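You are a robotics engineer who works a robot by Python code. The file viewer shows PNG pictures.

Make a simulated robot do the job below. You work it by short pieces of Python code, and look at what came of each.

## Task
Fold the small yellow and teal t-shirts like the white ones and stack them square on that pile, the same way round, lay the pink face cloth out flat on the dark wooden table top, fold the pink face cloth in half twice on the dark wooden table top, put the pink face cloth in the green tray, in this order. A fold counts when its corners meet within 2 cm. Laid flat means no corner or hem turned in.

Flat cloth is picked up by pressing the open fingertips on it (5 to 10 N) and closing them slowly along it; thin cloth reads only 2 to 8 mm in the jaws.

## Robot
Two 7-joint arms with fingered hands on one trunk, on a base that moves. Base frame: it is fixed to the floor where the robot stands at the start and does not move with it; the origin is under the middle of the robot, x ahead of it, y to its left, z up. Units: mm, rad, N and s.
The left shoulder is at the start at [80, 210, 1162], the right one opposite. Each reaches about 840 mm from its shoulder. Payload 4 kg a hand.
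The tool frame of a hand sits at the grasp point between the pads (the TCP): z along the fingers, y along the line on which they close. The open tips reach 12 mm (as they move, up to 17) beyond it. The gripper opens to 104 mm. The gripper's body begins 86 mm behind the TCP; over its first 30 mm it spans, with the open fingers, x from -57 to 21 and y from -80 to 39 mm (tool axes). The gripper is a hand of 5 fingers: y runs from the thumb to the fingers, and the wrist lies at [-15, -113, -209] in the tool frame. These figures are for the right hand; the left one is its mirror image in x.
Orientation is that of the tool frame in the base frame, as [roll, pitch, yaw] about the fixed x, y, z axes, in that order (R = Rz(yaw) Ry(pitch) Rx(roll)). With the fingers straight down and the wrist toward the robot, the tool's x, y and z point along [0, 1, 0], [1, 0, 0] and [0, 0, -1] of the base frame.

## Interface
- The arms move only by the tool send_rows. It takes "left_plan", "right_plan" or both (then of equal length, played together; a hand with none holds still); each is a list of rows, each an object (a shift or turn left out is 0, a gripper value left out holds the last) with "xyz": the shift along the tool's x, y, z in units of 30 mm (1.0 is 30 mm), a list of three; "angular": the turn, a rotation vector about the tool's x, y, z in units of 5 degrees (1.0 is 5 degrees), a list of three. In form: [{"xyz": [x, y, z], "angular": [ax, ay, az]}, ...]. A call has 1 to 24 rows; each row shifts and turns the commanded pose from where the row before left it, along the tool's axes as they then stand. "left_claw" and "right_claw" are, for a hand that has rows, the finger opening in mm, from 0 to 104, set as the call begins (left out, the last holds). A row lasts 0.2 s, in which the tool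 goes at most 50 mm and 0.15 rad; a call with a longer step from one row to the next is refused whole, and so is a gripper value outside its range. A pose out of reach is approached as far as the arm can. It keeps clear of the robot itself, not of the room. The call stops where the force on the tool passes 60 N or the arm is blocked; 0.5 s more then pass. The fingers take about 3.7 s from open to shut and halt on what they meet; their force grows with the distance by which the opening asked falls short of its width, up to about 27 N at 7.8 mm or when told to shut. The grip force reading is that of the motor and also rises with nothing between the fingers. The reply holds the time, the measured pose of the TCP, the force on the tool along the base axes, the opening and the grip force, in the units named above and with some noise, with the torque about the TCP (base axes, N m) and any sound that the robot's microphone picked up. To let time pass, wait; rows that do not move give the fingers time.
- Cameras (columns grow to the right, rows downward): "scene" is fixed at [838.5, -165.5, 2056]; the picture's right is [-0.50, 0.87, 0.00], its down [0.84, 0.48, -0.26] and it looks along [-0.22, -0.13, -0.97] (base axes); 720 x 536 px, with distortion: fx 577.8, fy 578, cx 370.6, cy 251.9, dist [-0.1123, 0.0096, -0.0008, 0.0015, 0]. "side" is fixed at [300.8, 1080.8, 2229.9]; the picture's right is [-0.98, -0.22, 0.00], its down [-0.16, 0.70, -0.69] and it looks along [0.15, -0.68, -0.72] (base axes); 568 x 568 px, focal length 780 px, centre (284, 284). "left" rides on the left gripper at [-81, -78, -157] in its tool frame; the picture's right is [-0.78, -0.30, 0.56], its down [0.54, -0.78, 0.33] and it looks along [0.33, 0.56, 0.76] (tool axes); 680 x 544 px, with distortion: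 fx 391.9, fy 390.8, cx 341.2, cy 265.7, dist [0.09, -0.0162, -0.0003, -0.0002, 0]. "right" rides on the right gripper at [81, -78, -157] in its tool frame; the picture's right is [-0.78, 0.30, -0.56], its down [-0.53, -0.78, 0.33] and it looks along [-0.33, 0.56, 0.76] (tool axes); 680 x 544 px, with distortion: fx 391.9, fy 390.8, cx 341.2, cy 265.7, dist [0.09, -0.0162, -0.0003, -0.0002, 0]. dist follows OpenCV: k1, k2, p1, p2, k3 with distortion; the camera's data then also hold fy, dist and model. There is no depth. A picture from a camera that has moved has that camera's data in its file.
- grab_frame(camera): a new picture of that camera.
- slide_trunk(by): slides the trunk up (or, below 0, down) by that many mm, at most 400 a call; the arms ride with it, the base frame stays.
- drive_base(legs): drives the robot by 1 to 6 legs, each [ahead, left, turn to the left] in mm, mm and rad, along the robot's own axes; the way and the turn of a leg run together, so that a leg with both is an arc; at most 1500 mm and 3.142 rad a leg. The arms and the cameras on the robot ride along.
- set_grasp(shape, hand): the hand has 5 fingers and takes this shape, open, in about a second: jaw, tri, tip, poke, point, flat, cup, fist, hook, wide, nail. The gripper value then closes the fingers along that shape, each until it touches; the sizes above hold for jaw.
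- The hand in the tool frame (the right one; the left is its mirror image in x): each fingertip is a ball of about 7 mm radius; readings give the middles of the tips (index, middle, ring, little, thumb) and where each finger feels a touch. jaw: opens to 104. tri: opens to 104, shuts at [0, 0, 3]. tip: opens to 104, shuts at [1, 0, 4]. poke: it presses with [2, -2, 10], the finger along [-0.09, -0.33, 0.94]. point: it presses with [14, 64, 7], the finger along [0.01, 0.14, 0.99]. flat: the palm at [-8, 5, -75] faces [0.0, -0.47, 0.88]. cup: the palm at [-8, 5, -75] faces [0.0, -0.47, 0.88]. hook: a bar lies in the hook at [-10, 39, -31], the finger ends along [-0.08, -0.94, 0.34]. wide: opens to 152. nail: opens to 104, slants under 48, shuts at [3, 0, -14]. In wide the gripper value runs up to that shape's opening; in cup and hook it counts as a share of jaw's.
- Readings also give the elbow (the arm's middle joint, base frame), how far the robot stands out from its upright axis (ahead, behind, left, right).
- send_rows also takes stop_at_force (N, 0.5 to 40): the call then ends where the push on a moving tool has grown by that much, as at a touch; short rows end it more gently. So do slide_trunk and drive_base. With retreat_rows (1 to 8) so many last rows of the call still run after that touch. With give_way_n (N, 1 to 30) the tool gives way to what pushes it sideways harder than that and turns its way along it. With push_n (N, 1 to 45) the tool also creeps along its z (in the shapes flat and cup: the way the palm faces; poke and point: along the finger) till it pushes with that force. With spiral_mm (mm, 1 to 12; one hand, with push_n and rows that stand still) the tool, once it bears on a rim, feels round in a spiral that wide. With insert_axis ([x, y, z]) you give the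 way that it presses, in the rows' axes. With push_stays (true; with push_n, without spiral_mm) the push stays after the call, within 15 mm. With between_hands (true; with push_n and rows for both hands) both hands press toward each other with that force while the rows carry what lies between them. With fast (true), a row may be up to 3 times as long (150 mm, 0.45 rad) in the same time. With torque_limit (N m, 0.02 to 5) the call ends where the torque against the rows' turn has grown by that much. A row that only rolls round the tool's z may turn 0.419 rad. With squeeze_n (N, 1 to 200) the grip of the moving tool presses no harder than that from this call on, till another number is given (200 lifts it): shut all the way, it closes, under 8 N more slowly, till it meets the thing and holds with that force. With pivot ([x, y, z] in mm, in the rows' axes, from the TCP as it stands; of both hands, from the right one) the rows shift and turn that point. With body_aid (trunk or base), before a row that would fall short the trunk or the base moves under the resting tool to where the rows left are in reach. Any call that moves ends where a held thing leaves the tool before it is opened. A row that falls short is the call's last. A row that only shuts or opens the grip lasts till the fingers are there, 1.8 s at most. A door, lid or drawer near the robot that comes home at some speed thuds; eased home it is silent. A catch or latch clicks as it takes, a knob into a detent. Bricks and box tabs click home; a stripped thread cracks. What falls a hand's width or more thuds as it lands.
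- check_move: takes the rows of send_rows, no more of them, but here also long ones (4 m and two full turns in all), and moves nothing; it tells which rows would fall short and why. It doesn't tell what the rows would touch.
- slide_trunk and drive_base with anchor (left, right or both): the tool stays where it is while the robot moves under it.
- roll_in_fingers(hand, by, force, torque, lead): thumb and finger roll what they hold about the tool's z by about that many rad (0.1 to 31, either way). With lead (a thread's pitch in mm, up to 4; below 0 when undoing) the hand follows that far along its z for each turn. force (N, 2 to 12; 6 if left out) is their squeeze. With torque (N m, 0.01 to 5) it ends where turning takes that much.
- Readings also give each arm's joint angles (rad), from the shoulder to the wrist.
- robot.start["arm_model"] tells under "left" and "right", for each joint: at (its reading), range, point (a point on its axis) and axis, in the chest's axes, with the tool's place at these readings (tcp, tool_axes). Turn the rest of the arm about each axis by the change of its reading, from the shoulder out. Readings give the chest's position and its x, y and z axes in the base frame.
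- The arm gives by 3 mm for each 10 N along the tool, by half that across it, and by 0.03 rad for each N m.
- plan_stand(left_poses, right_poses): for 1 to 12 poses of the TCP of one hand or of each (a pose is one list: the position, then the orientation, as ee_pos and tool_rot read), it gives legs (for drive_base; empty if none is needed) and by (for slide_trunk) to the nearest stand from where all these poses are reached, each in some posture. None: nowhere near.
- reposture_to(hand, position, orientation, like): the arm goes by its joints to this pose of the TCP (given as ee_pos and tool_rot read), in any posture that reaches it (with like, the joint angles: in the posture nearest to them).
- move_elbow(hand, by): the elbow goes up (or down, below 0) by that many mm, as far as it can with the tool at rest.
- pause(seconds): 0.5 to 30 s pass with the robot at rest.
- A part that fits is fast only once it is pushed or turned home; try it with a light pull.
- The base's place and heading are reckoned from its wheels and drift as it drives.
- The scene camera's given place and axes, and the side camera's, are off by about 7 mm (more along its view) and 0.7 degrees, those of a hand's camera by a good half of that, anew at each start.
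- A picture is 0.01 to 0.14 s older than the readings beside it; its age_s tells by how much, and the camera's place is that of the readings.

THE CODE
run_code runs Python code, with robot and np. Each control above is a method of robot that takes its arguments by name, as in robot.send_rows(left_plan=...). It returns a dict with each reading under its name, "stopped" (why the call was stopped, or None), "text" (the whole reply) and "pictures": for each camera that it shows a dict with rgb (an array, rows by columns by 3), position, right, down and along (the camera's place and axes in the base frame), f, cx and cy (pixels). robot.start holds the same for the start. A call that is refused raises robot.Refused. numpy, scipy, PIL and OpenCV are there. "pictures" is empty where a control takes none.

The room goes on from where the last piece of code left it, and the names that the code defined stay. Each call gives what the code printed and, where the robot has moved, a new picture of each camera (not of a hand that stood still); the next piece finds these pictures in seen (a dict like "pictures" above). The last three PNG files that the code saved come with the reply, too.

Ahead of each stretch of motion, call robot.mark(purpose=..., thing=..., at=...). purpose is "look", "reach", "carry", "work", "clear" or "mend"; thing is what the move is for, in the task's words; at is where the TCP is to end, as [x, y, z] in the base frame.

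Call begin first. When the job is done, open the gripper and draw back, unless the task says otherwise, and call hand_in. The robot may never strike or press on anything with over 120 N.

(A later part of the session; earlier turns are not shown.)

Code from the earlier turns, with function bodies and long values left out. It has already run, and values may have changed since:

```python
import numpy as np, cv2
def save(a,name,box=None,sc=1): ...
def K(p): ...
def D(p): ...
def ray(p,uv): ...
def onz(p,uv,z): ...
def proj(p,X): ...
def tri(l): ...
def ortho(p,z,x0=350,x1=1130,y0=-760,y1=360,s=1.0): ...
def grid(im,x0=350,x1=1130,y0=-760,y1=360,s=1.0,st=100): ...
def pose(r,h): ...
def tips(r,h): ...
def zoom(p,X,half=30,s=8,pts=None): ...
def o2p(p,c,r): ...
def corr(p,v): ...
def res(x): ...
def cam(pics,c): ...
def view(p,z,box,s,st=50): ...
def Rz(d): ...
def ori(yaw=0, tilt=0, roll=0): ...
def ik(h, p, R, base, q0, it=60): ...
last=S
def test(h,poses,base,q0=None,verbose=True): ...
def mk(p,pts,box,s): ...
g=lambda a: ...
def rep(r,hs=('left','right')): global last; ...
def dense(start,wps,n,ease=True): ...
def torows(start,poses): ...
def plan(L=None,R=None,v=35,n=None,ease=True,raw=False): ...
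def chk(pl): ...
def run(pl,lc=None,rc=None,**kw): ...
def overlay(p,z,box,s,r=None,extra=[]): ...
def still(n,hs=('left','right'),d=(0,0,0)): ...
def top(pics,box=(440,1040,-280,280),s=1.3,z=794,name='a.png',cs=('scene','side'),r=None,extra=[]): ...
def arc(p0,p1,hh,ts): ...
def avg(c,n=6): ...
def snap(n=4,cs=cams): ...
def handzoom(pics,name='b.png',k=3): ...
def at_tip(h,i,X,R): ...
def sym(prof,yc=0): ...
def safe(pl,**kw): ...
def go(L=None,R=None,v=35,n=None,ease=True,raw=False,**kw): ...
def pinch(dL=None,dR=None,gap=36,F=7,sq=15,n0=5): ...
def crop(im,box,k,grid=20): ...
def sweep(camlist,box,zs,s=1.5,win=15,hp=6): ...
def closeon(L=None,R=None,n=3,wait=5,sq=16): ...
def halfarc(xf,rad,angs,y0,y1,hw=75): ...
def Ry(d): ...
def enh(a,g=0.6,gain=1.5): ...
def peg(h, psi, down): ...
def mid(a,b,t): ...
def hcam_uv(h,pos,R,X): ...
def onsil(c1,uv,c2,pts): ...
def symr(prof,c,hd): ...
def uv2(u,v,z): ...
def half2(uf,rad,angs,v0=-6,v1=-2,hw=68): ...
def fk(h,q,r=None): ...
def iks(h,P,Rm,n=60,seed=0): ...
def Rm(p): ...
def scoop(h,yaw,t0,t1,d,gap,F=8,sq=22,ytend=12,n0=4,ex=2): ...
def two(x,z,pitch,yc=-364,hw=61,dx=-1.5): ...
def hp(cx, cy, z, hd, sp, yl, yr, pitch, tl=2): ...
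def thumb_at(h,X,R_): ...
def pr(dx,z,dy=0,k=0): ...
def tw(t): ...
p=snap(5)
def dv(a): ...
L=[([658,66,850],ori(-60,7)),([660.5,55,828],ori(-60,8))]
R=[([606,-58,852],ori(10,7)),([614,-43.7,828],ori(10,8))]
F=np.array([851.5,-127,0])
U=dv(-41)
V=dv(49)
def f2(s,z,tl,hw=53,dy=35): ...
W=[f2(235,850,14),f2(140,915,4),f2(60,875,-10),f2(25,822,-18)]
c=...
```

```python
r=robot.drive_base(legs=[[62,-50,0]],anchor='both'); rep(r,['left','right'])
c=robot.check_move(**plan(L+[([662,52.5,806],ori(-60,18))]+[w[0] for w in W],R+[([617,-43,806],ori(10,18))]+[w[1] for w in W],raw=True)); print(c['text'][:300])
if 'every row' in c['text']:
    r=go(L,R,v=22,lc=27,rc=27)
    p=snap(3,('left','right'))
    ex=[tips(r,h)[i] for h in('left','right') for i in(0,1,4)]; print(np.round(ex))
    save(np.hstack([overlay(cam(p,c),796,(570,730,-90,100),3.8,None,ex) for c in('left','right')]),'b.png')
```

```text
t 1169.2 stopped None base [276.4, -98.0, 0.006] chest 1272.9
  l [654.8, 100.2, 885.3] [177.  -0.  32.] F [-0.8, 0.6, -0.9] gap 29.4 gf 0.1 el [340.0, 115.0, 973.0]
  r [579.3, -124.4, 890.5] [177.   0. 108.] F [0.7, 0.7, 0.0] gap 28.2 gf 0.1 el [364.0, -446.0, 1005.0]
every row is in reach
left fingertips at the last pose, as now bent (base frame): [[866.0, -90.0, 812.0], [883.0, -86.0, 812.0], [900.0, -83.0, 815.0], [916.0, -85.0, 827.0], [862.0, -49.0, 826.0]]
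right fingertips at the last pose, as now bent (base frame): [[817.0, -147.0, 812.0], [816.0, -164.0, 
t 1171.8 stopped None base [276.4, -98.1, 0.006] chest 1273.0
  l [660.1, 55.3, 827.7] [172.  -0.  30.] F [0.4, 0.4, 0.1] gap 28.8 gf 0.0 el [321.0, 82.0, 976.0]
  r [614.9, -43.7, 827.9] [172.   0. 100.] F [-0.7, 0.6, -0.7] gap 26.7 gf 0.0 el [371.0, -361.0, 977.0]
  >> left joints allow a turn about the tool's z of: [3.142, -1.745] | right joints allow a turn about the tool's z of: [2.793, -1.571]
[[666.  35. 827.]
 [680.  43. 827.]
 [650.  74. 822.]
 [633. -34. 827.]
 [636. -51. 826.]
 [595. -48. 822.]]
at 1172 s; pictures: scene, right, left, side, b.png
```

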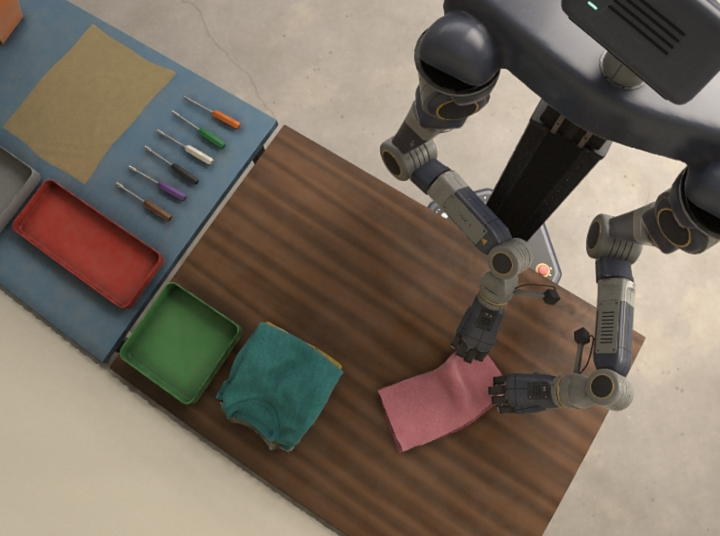

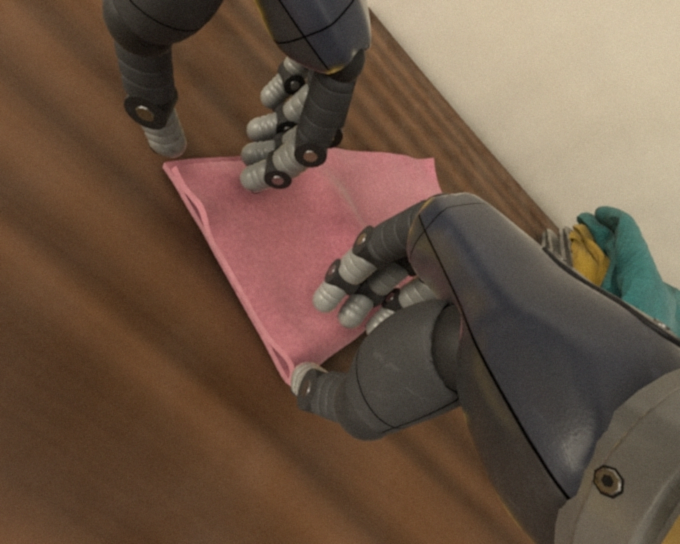

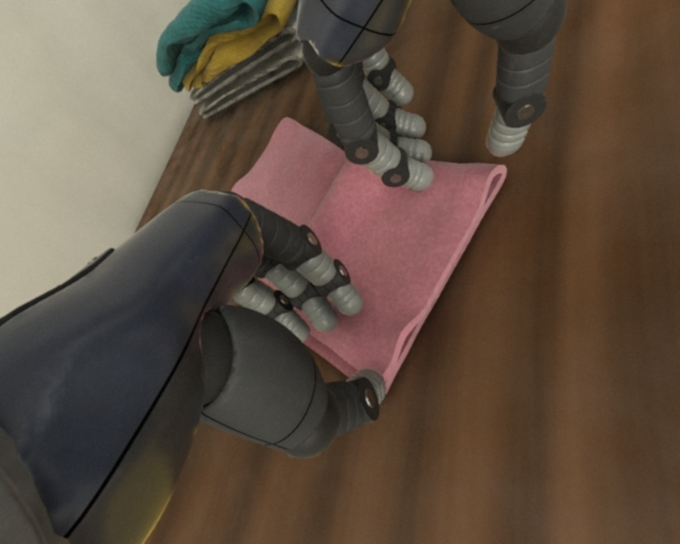

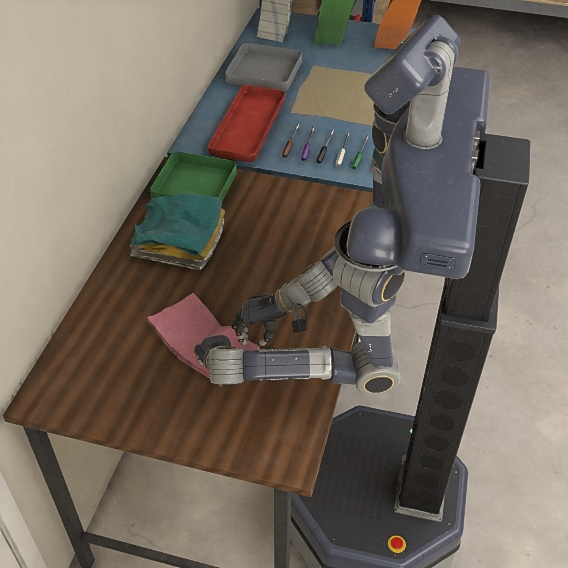

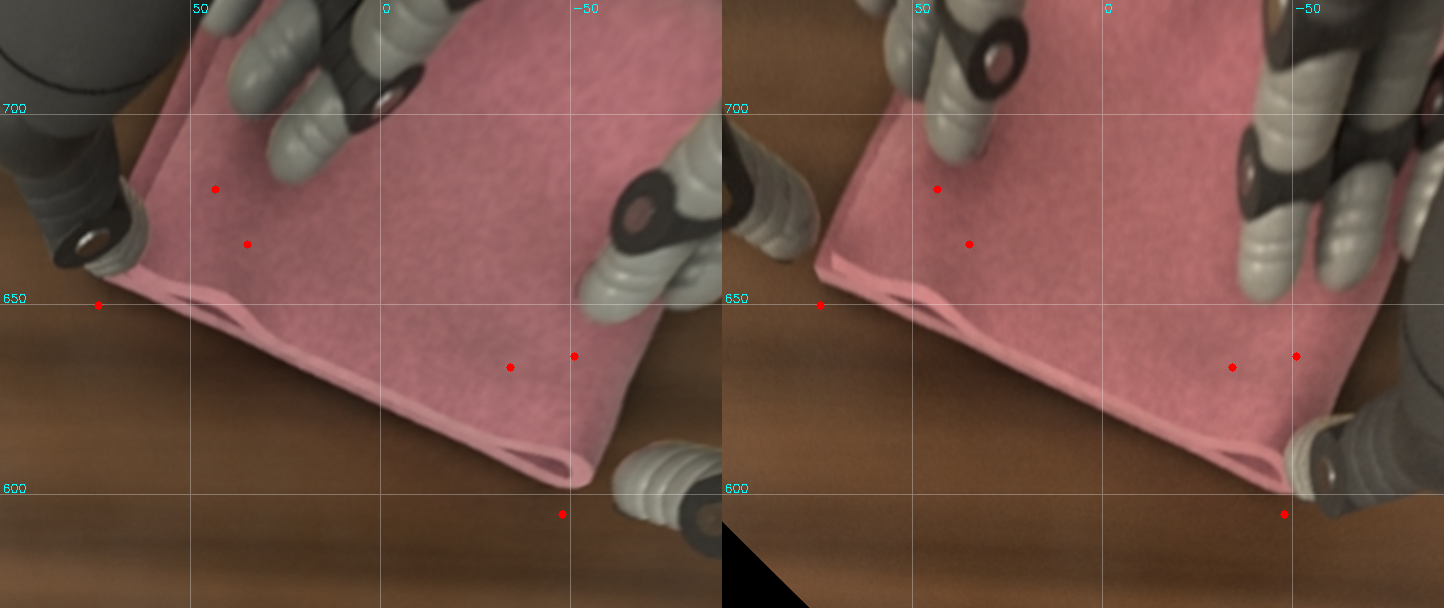

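```python
def scoop2(yaws,t0,t1,d,gap,F=7,sq=16,ytend=10,n0=4,ex=2):
    hs=list(yaws); r=run(still(n0,hs),push_n=F); W={}
    y0=gap/2+8; k=max(3,int(round((y0-ytend)/2.8)))
    hz=lambda yt,t: yt*np.sin(np.radians(t))+4*np.cos(np.radians(t))
    for h in hs:
        print(h,tips(r,h)[[0,1,4]].round(1).tolist())
        p0=pose(last,h)[0]; W[h]=[]
        for i in range(1,k+1):
            s=i/k; t=t0+(t1-t0)*s**ex; W[h].append((p0+dv(yaws[h])*d*s+np.array([0,0,hz(y0+(ytend-y0)*s,t)-hz(y0,t0)]),ori(yaws[h],t)))
    pl=plan(W.get('left'),W.get('right'),raw=True)
    for k_ in pl: pl[k_]+=[{'xyz':[0,0,0]}]*4
    r=run(pl,lc=0 if 'left' in hs else None,rc=0 if 'right' in hs else None,push_n=F,squeeze_n=sq)
    for h in hs: print(h,[t[1] for t in r[h+'_fingertips']],tips(r,h)[[0,1,4]].round(1).tolist())
    return r
r=go([([659.5,55,807.5],ori(-60,7))],[([613.5,-43.5,807.5],ori(10,7))],v=10)
r=scoop2({'left':-60,'right':10},7,15,4,27,F=7)
```

```text
t 1172.9 stopped None base [276.4, -98.1, 0.006] chest 1273.0
  l [660.0, 54.5, 807.7] [173.   0.  30.] F [0.0, 0.5, 1.5] gap 28.8 gf 0.1 el [321.0, 82.0, 976.0]
  r [613.5, -43.9, 807.5] [173.   0. 100.] F [0.1, 2.0, 0.2] gap 26.7 gf 0.0 el [374.0, -364.0, 978.0]
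  >> left joints allow a turn about the tool's z of: [3.142, -1.745] | right joints allow a turn about the tool's z of: [2.793, -1.571]
t 1174.2 stopped None base [276.4, -98.1, 0.006] chest 1273.1
  l [660.0, 53.1, 804.6] [172.   0.  30.] F [-0.2, -0.5, 4.5] gap 20.7 gf 1.4 el [321.0, 82.0, 976.0]
  r [613.5, -43.5, 804.8] [173.   0. 100.] F [-0.1, -0.6, 8.2] gap 27.9 gf 0.1 el [374.0, -363.0, 978.0]
  >> left_mean force: [-0.42, 0.17, 2.52] | right_mean force: [-0.53, 0.5, 5.77] | right_touch: [-, -, -, -, [3.4, -23.8, 11.8]] | left joints allow a turn about the tool's z of: [3.142, -1.745] | right joints allow a turn about the tool's z of: [2.793, -1.571]
left [[662.9, 36.0, 803.8], [677.6, 43.7, 802.5], [651.1, 66.9, 799.8]]
right [[631.9, -34.1, 803.6], [636.5, -50.7, 803.6], [593.2, -47.9, 798.7]]
t 1176.3 stopped None base [276.4, -98.1, 0.006] chest 1273.1
  l [661.3, 49.3, 803.1] [165.   0.  30.] F [0.0, -0.8, 6.7] gap 9.3 gf 16.1 el [319.0, 73.0, 977.0]
  r [617.3, -41.1, 805.9] [165.  -0. 100.] F [-0.5, 3.6, 7.7] gap 0.0 gf 16.5 el [391.0, -380.0, 983.0]
  >> left_mean force: [-0.41, -0.47, 6.19] | right_mean force: [-1.17, 2.95, 7.53] | right_touch: [-, -, -, -, [1.1, -12.8, 13.2]] | left joints allow a turn about the tool's z of: [4.014, -1.745] | right joints allow a turn about the tool's z of: [2.793, -1.92]
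left [11.0, 8.5, 6.2, 7.2, -2.6] [[662.5, 36.7, 802.8], [675.1, 47.0, 802.6], [659.0, 51.0, 802.8]]
right [6.3, 7.5, -0.4, 2.3, -8.7] [[624.4, -39.0, 802.8], [627.9, -51.0, 802.8], [610.5, -45.0, 799.7]]
at 1176 s; pictures: scene, right, left, side
```

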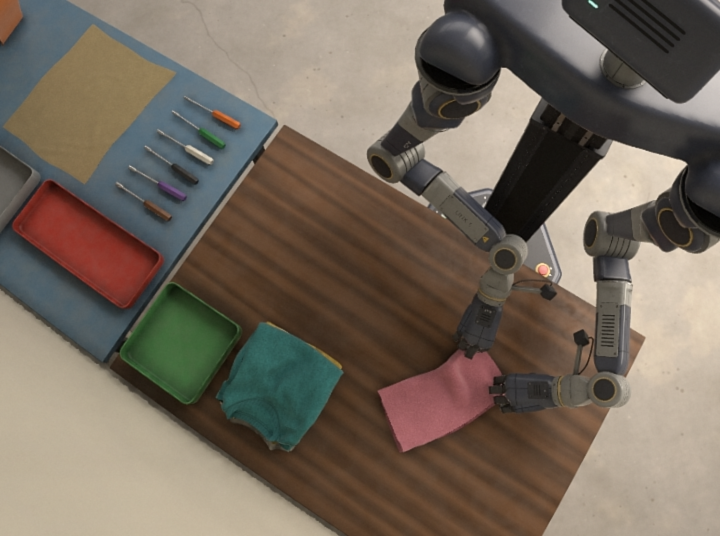

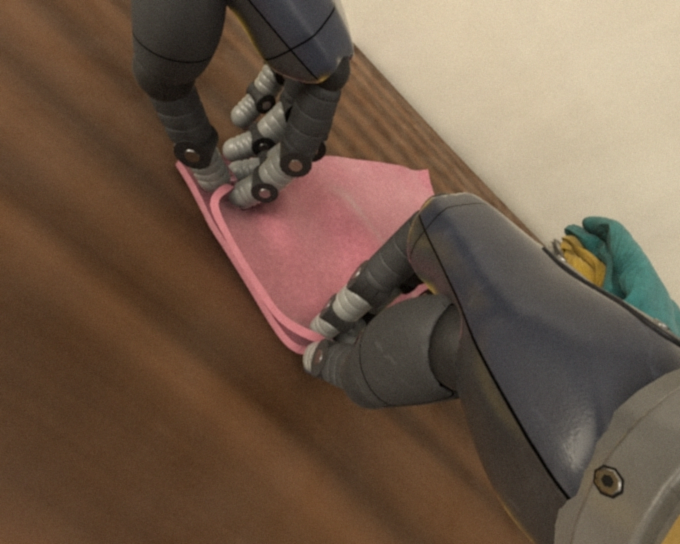

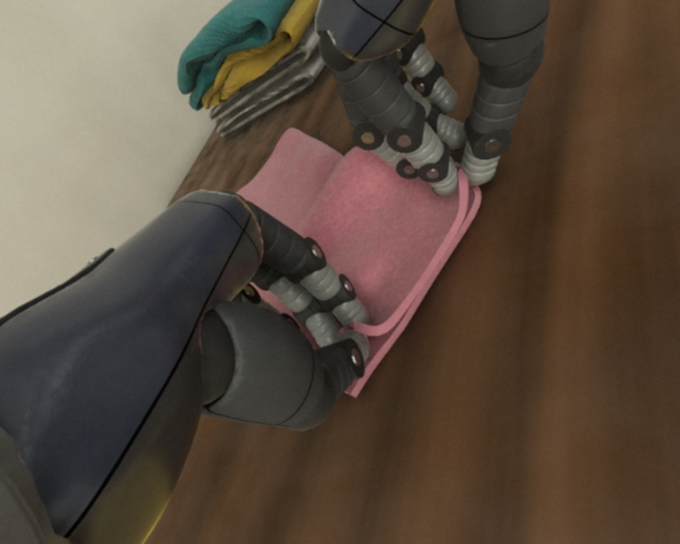

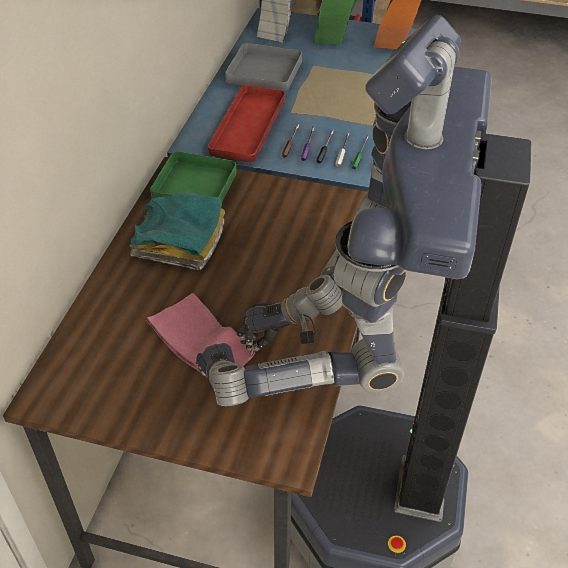

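```python
p=snap(4,('left','right'))
save(np.hstack([enh(crop(p['left']['rgb'],(290,270,430,420),5),1.0,1.3),enh(crop(p['right']['rgb'],(150,110,290,260),5),1.0,1.2)]),'a.png')
ex=[tips(last,h)[i] for h in('left','right') for i in(0,1,4)]
save(np.hstack([overlay(cam(p,c),794,(570,730,-90,100),3.8,None,ex) for c in('left','right')]),'b.png')
```

```text
at 1176 s; pictures: a.png, b.png
```

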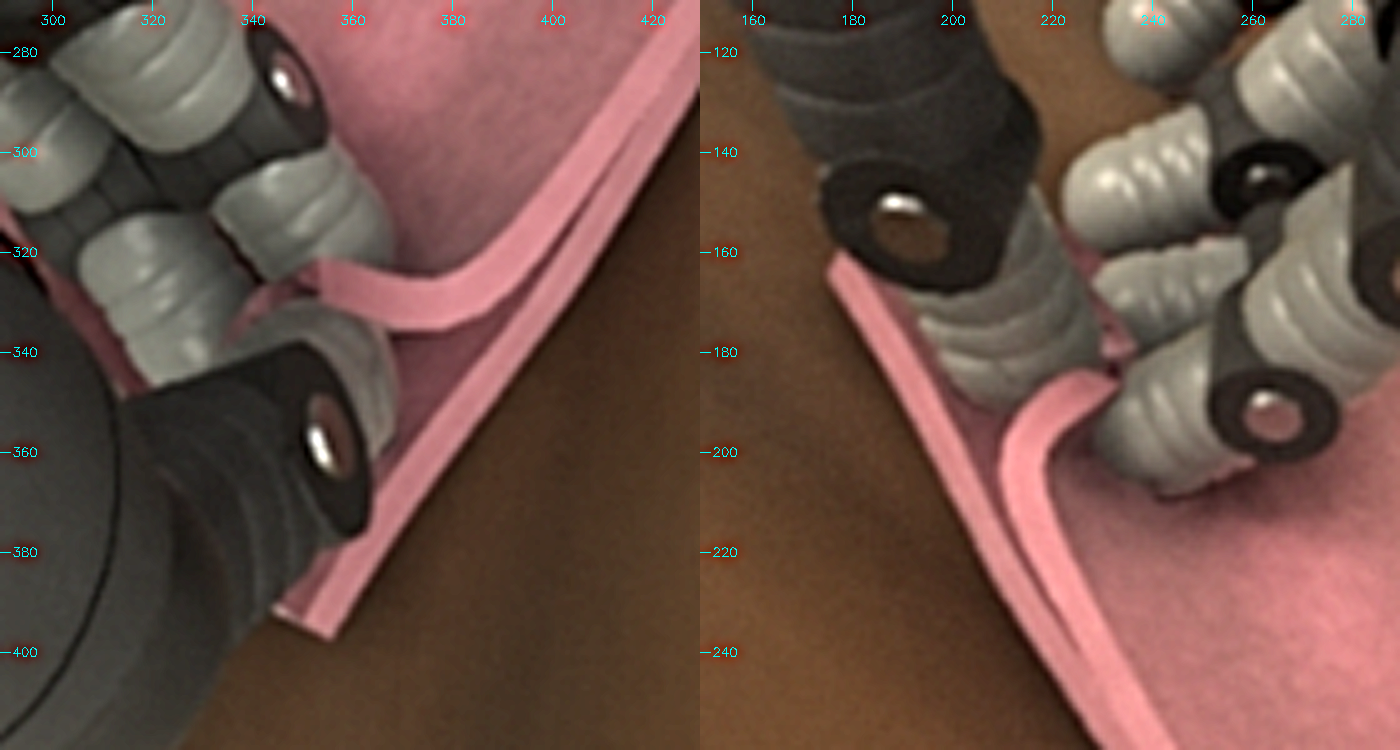

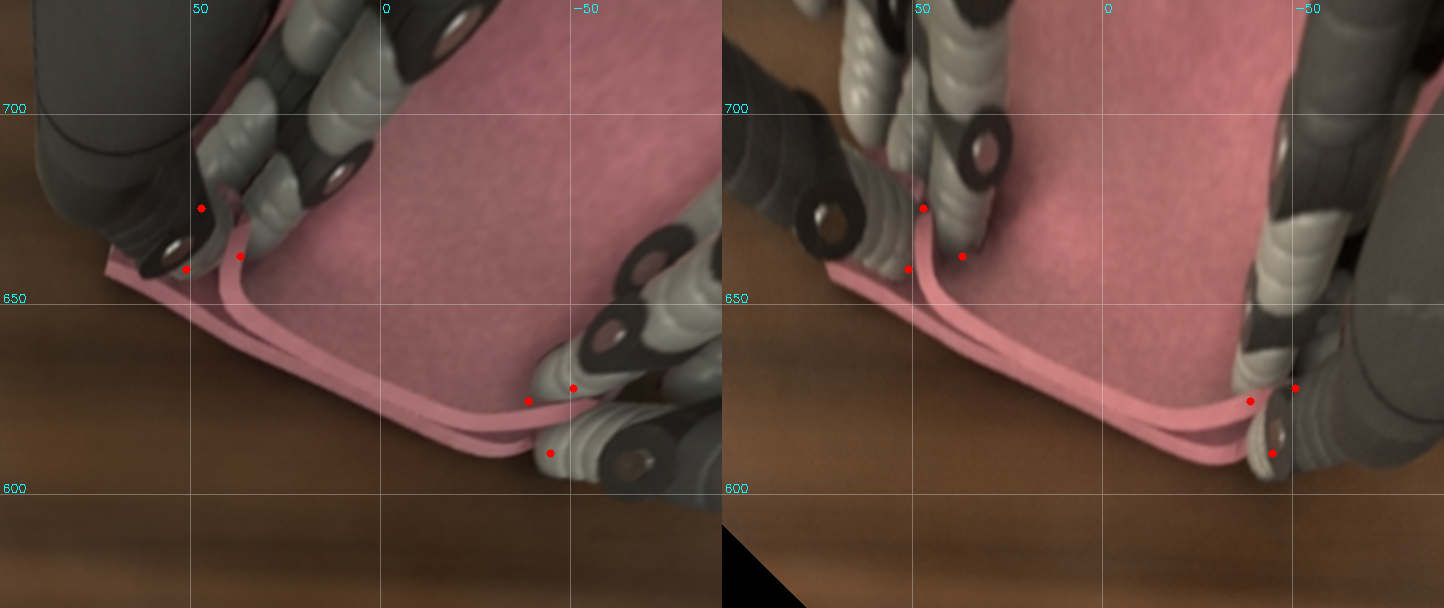

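```python
robot.mark(purpose='mend',thing='pink face cloth near-left corners',at=[658,53.5,806])
a=pose(last,'left')[0]
r=go(L=[(a+[0.5,1,7],ori(-60,13)),(a+[2,6,8],ori(-60,12))],v=6)
r=go(L=[([657,63,818],ori(-58,8))],n=6,ease=False,lc=32)
r=go(L=[([657.5,55,822],ori(-58,7))],v=8)
p=snap(3,('left','right'))
ex=[tips(last,h)[i] for h in('left','right') for i in(0,1,4)]; print(np.round(ex))
save(np.hstack([overlay(cam(p,c),796,(570,730,-90,100),3.8,None,ex) for c in('left','right')]),'b.png')
```

```text
t 1177.4 stopped None base [276.4, -98.1, 0.006] chest 1273.0
  l [663.1, 54.2, 808.6] [168.   0.  30.] F [-2.9, -4.3, -0.5] gap 8.1 gf 15.5 el [321.0, 80.0, 976.0]
  >> left joints allow a turn about the tool's z of: [3.665, -1.745]
t 1178.9 stopped None base [276.4, -98.0, 0.006] chest 1273.0
  l [658.1, 64.6, 817.5] [172.   0.  32.] F [0.6, -0.4, -1.1] gap 31.8 gf 0.0 el [319.0, 77.0, 976.0]
  >> right_touch: [-, -, -, -, [1.2, -13.0, 13.2]] | left joints allow a turn about the tool's z of: [3.316, -1.745]
t 1179.8 stopped None base [276.4, -98.1, 0.006] chest 1273.1
  l [657.2, 55.1, 821.7] [173.  -0.  32.] F [-0.7, 0.9, -1.1] gap 31.8 gf 0.0 el [317.0, 76.0, 977.0]
  >> right_touch: [-, -, -, -, [1.4, -13.8, 12.9]] | left joints allow a turn about the tool's z of: [3.316, -0.698]
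[[665.  32. 821.]
 [679.  41. 821.]
 [645.  75. 815.]
 [624. -38. 803.]
 [628. -51. 803.]
 [611. -45. 800.]]
at 1180 s; pictures: scene, left, side, b.png
```

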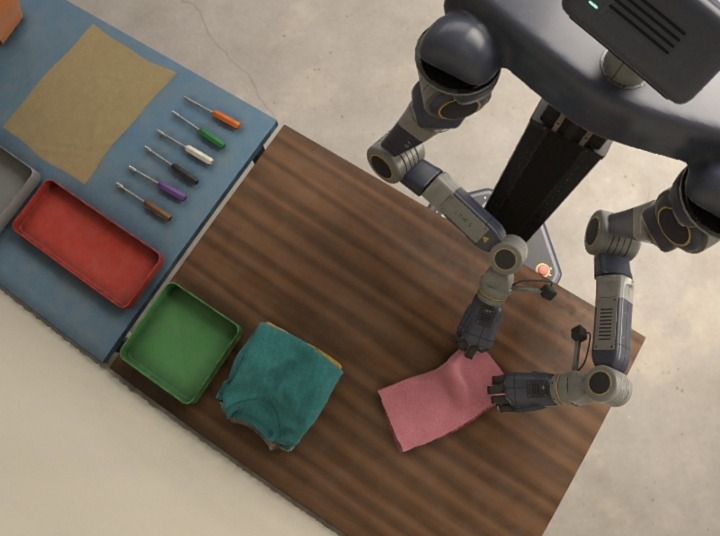

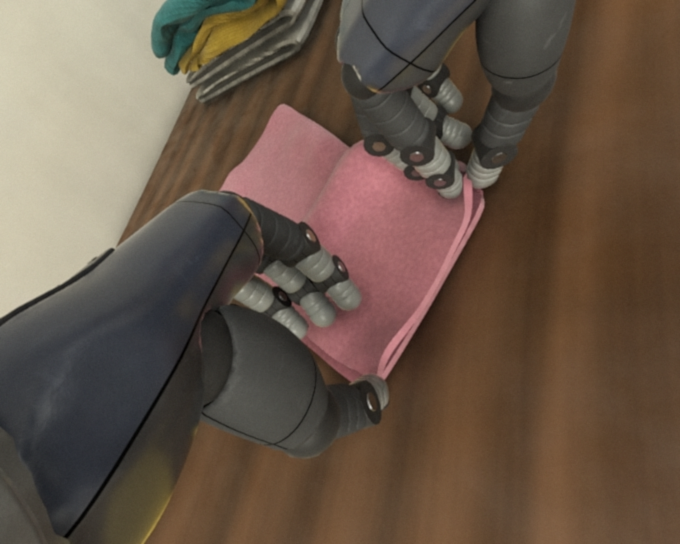

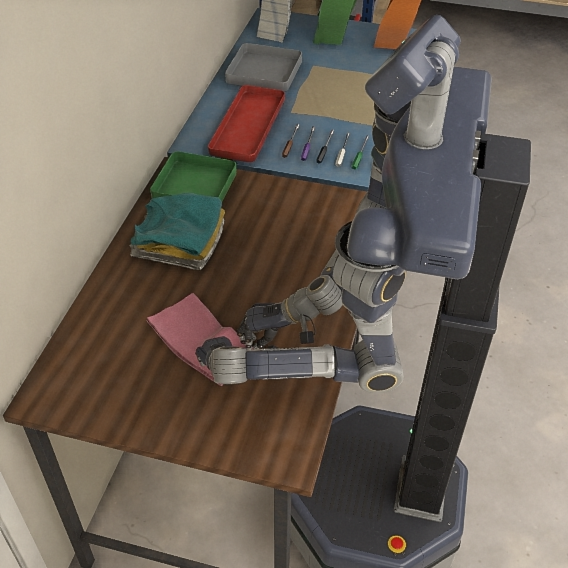

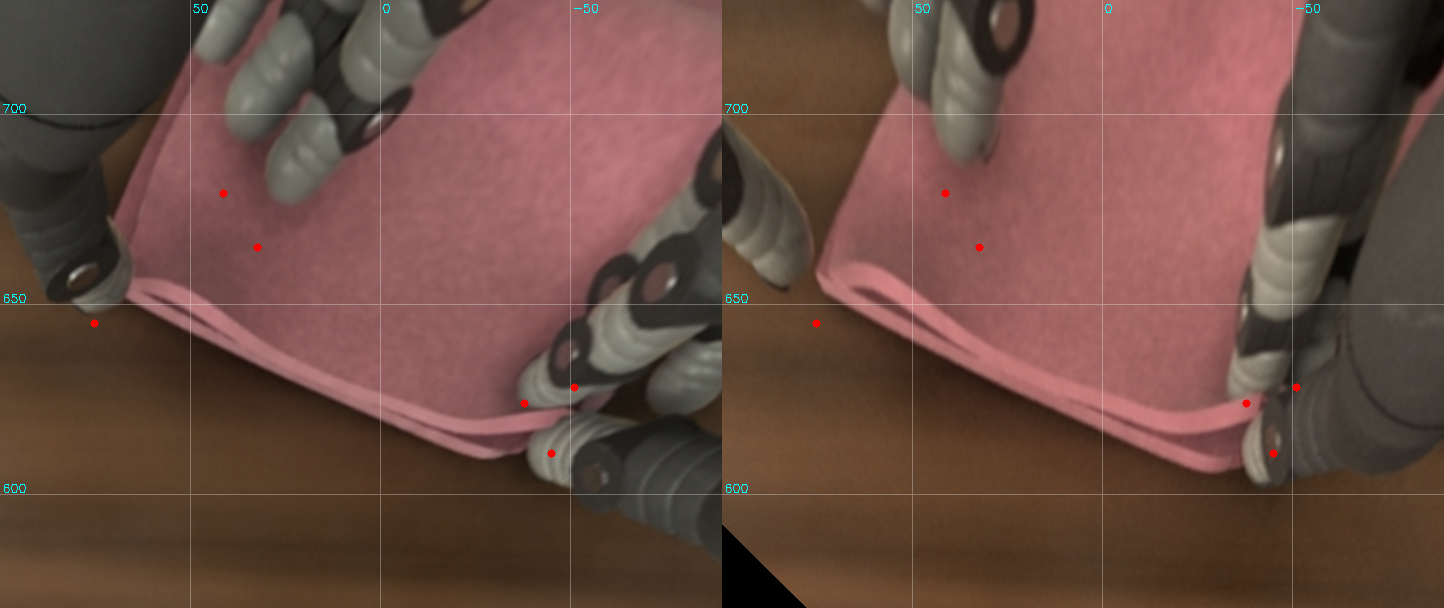

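```python
r=go(L=[([656.5,53,808],ori(-58,7))],v=8)
r=scoop2({'left':-58},7,16,7,32,F=7)
p=snap(3,('left','right'))
save(np.hstack([enh(crop(p['left']['rgb'],(290,270,430,420),5),1.0,1.3),enh(crop(p['right']['rgb'],(150,110,290,260),5),1.0,1.2)]),'a.png')
```

```text
t 1180.6 stopped None base [276.4, -98.1, 0.006] chest 1273.1
  l [656.6, 53.3, 808.7] [173.  -0.  32.] F [0.2, 0.7, 0.0] gap 31.8 gf 0.1 el [315.0, 72.0, 977.0]
  >> right_touch: [-, -, -, -, [1.8, -13.6, 13.0]] | left joints allow a turn about the tool's z of: [3.316, -1.745]
t 1181.8 stopped None base [276.4, -98.1, 0.006] chest 1273.1
  l [656.8, 53.3, 805.4] [173.  -0.  32.] F [-1.7, 0.4, 6.6] gap 31.5 gf 0.0 el [315.0, 72.0, 977.0]
  >> left_mean force: [-0.88, 0.79, 4.99] | left_touch: [-, -, -, -, [-4.1, -28.3, 12.1]] | right_mean force: [0.25, 3.98, 7.21] | right_touch: [-, -, -, -, [0.5, -12.1, 12.8]] | left joints allow a turn about the tool's z of: [3.316, -0.698]
left [[664.6, 30.4, 804.4], [678.9, 39.6, 805.1], [644.3, 73.3, 798.9]]
t 1184.0 stopped None base [276.4, -98.1, 0.006] chest 1273.1
  l [660.4, 46.2, 805.2] [164.   0.  32.] F [-2.1, -0.7, 5.4] gap 0.0 gf 16.4 el [314.0, 65.0, 979.0]
  >> left_mean force: [-1.83, 0.13, 5.95] | right_mean force: [0.7, 4.5, 7.14] | left joints allow a turn about the tool's z of: [4.014, -1.745]
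left [6.1, 7.5, 1.7, 2.2, -7.3] [[657.0, 35.6, 802.2], [673.7, 44.6, 803.3], [656.5, 51.2, 800.6]]
at 1184 s; pictures: scene, left, side, a.png
```

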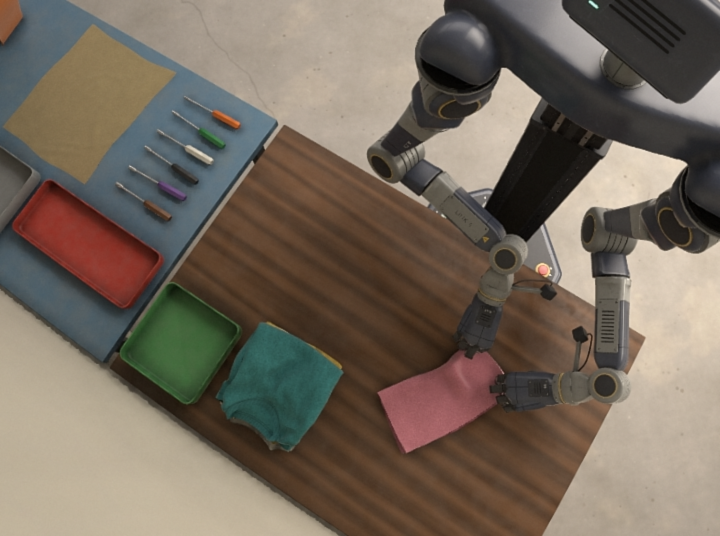

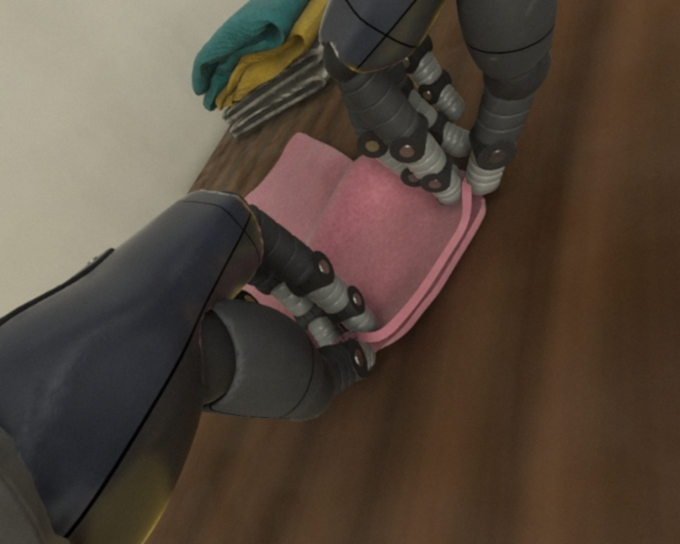

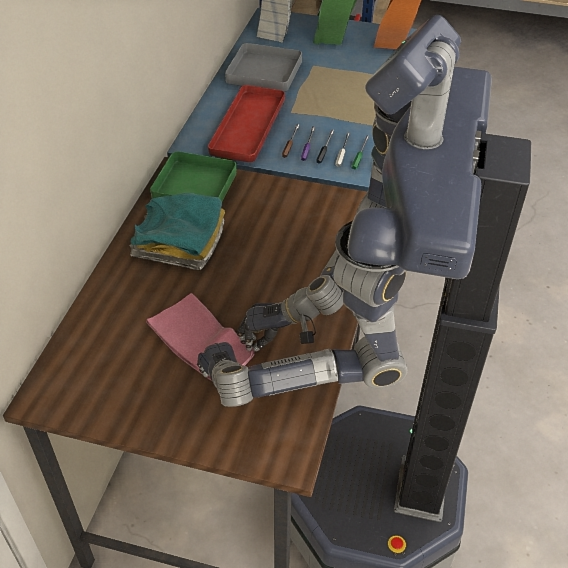

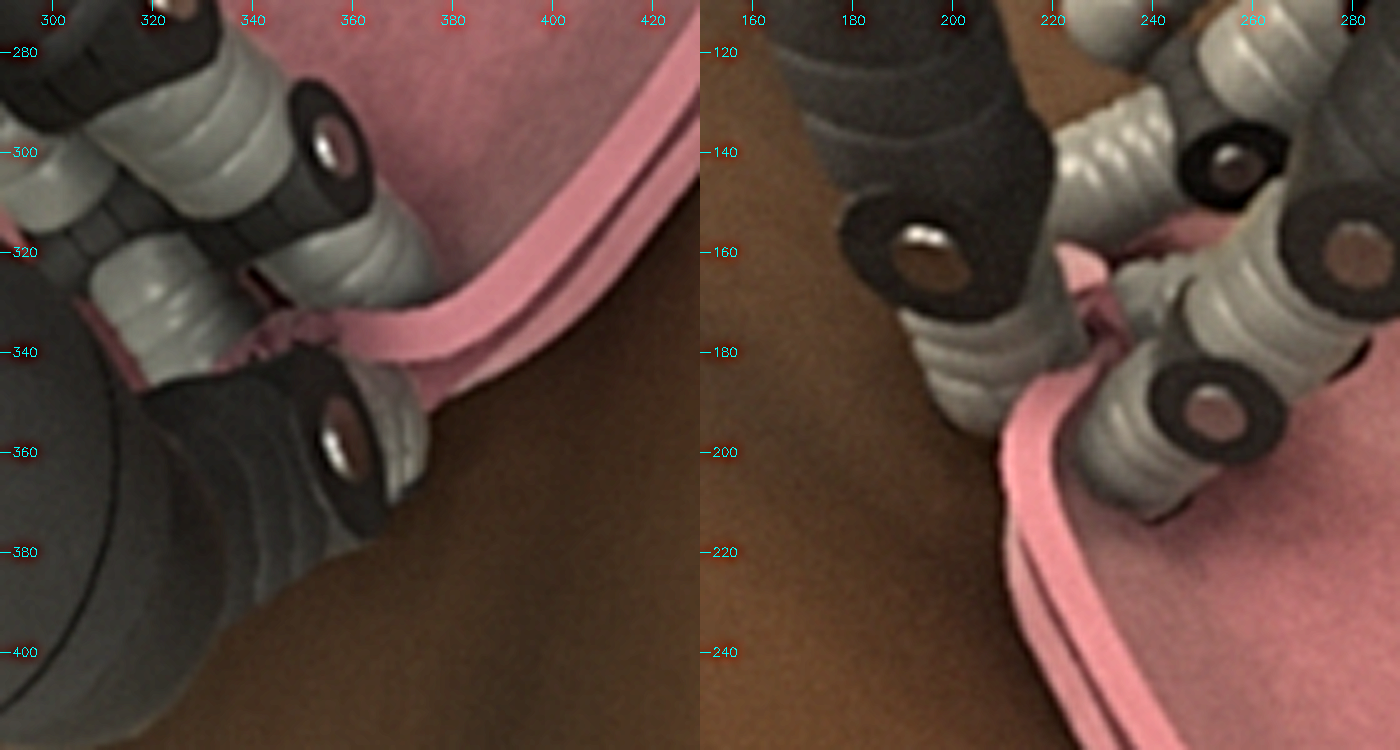

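```python
robot.mark(purpose='work',thing='pink face cloth second fold',at=[667,48,848])
a,b=pose(last,'left')[0],pose(last,'right')[0]; print(a,b)
r=go([(a+[1,1,18],ori(-60,16)),(a+[8,1,43],ori(-64,15))],[(b+[-2,1,18],ori(8,15)),(b+[-3,1,43],ori(4,15))],v=9)
print([t[1] for t in r['left_fingertips']],[t[1] for t in r['right_fingertips']])
```

```text
[660.4  46.2 805.2] [617.4 -41.3 805.9]
t 1185.8 stopped None base [276.4, -98.1, 0.006] chest 1273.0
  l [668.6, 46.6, 845.5] [165.   0.  26.] F [-2.5, -1.6, -2.4] gap 0.0 gf 15.6 el [330.0, 98.0, 974.0]
  r [615.4, -40.8, 844.1] [165.   0.  94.] F [1.3, 3.4, -1.6] gap 0.0 gf 16.2 el [368.0, -352.0, 976.0]
  >> left joints allow a turn about the tool's z of: [3.142, -1.92] | right joints allow a turn about the tool's z of: [2.793, -1.745]
[6.1, 7.2, 0.0, 2.2, -6.1] [5.8, 7.0, -0.4, 2.3, -8.7]
at 1186 s; pictures: scene, right, left, side
```

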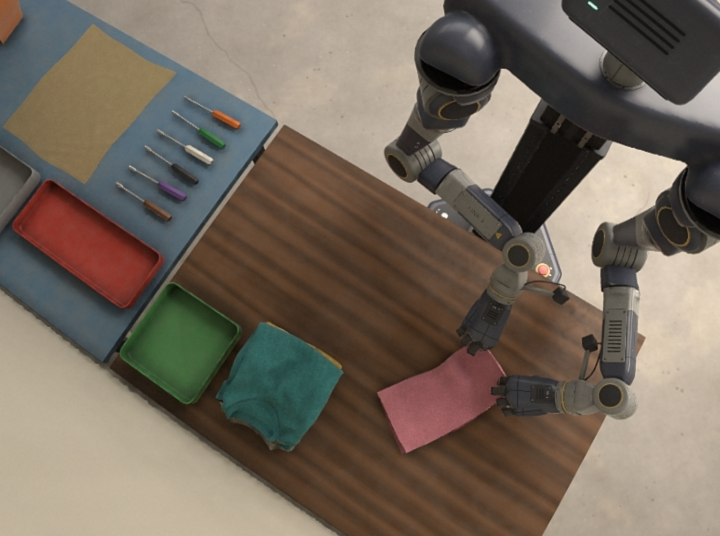

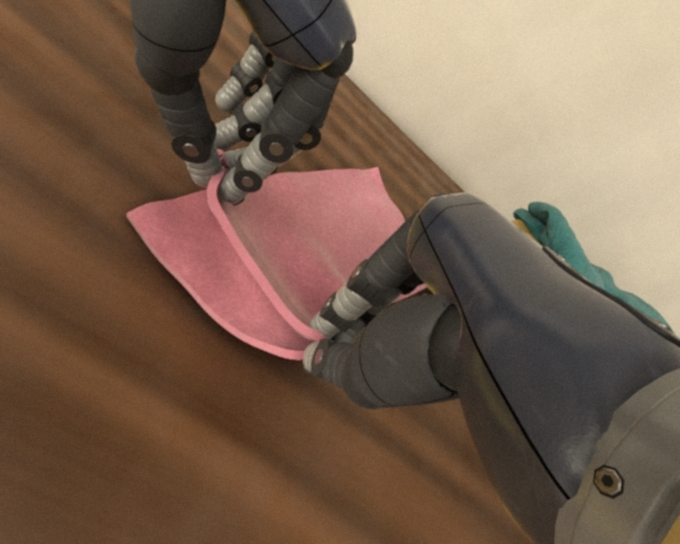

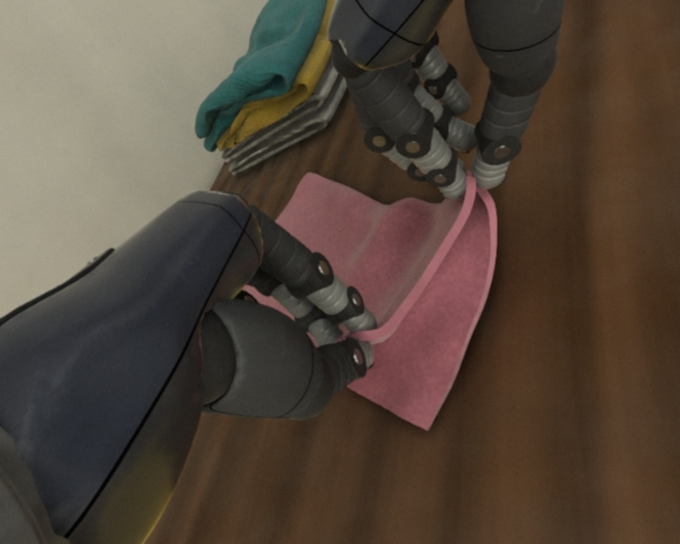

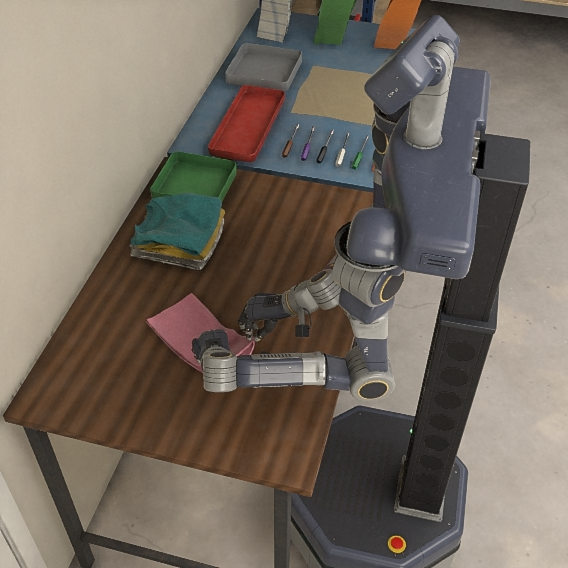

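```python
robot.mark(purpose='mend',thing='pink face cloth near-left corners',at=[660,50,805])
r=go([(a+[3,4,20],ori(-58,15)),(a+[1,5,6],ori(-57,13))],[(b+[-3,1,20],ori(9,15)),(b+[-3,1,1],ori(12,15))],v=10)
r=go(L=[([654,62,819],ori(-54,7))],n=7,ease=False,lc=38)
r=go(L=[([658,53,824],ori(-53,4.5))],v=8)
p=snap(3,('left','right'))
ex=[tips(last,h)[i] for h in('left','right') for i in(0,1,4)]; print(np.round(ex))
save(np.hstack([overlay(cam(p,c),796,(570,730,-90,100),3.8,None,ex) for c in('left','right')]),'b.png')
```

```text
t 1187.4 stopped None base [276.4, -98.1, 0.006] chest 1273.1
  l [661.5, 50.8, 811.8] [167.   0.  33.] F [-1.9, -2.6, 0.3] gap 0.0 gf 15.8 el [313.0, 67.0, 978.0]
  r [614.5, -41.0, 808.4] [165.   0. 102.] F [1.4, 5.5, 3.1] gap 0.0 gf 16.5 el [398.0, -384.0, 985.0]
  >> left joints allow a turn about the tool's z of: [4.014, -1.745] | right joints allow a turn about the tool's z of: [2.967, -1.745]
t 1189.2 stopped None base [276.4, -98.1, 0.006] chest 1273.0
  l [654.6, 63.9, 818.4] [173.  -0.  36.] F [0.4, -0.8, -1.5] gap 37.5 gf 0.1 el [310.0, 64.0, 979.0]
  >> left joints allow a turn about the tool's z of: [3.491, -0.698]
t 1190.0 stopped None base [276.4, -98.1, 0.006] chest 1273.0
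  l [657.9, 53.3, 824.6] [175.   0.  37.] F [0.0, 1.8, -2.7] gap 37.5 gf 0.0 el [309.0, 68.0, 979.0]
  >> left joints allow a turn about the tool's z of: [3.316, -0.698]
[[669.  29. 822.]
 [682.  39. 823.]
 [642.  75. 820.]
 [621. -39. 805.]
 [625. -51. 805.]
 [608. -46. 802.]]
at 1190 s; pictures: scene, right, left, side, b.png
```

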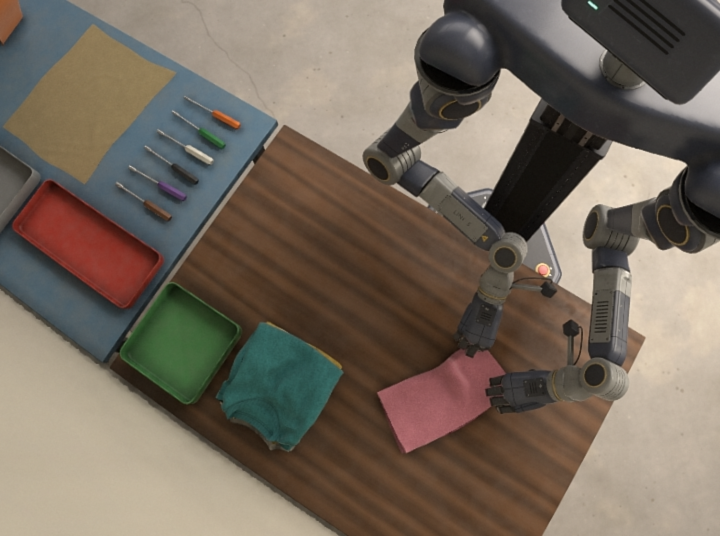

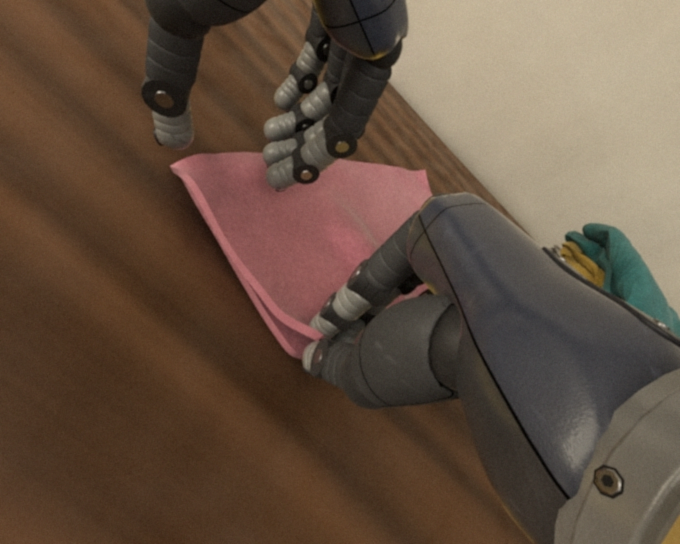

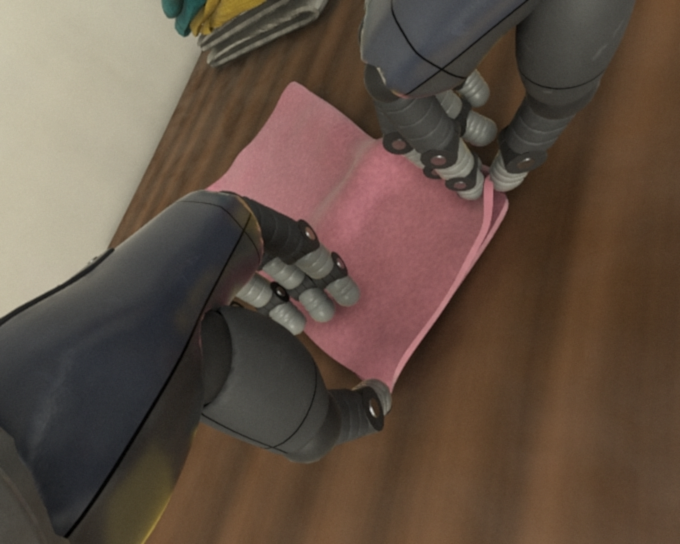

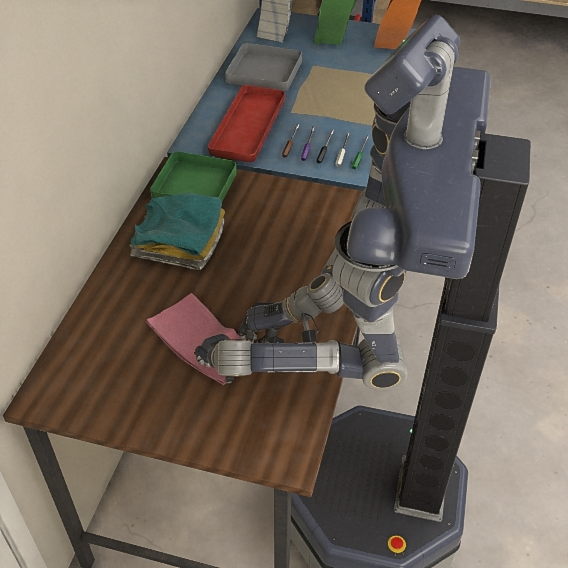

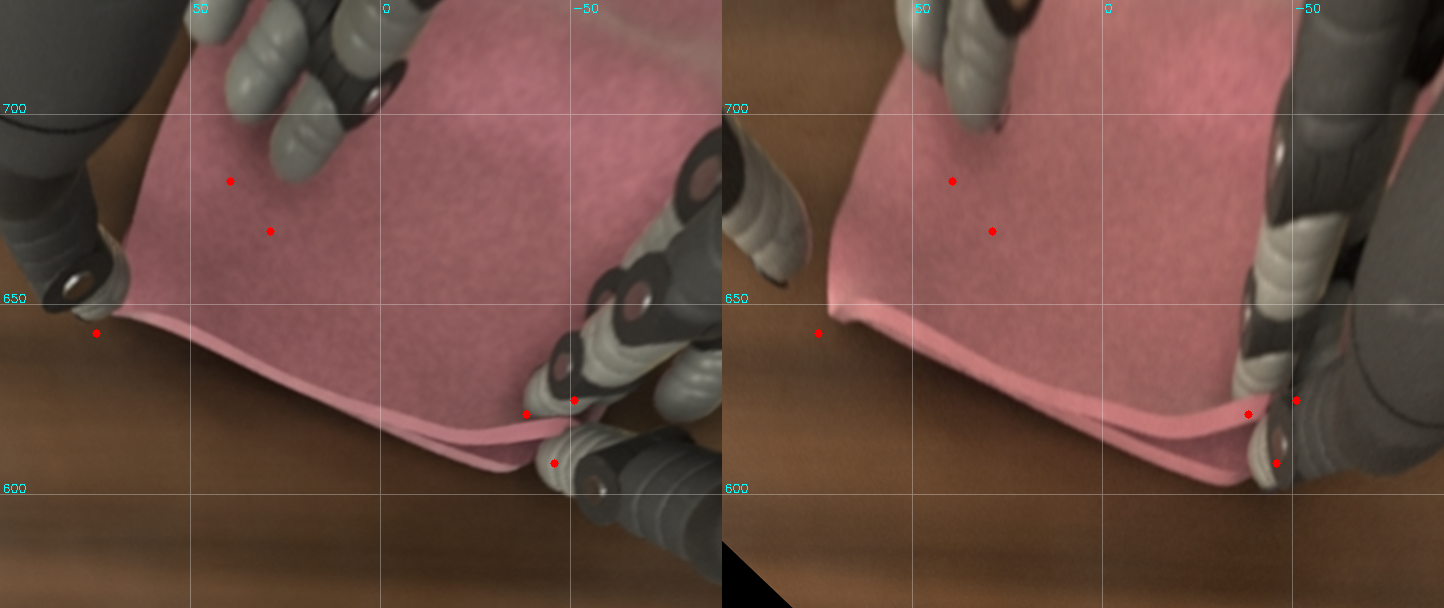

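```python
p=snap(6)
save(np.hstack([enh(crop(p['left']['rgb'],(320,300,440,420),6),0.8,1.4),enh(crop(p['right']['rgb'],(150,130,270,250),6),0.8,1.3)]),'a.png')
save(np.hstack([enh(crop(p['side']['rgb'],(190,350,250,395),12),0.8,1.2)]),'b.png')
top(p,box=(540,920,-230,170),s=1.9,z=797,name='c.png',r=last)
```

```text
at 1190 s; pictures: a.png, b.png, c.png
```

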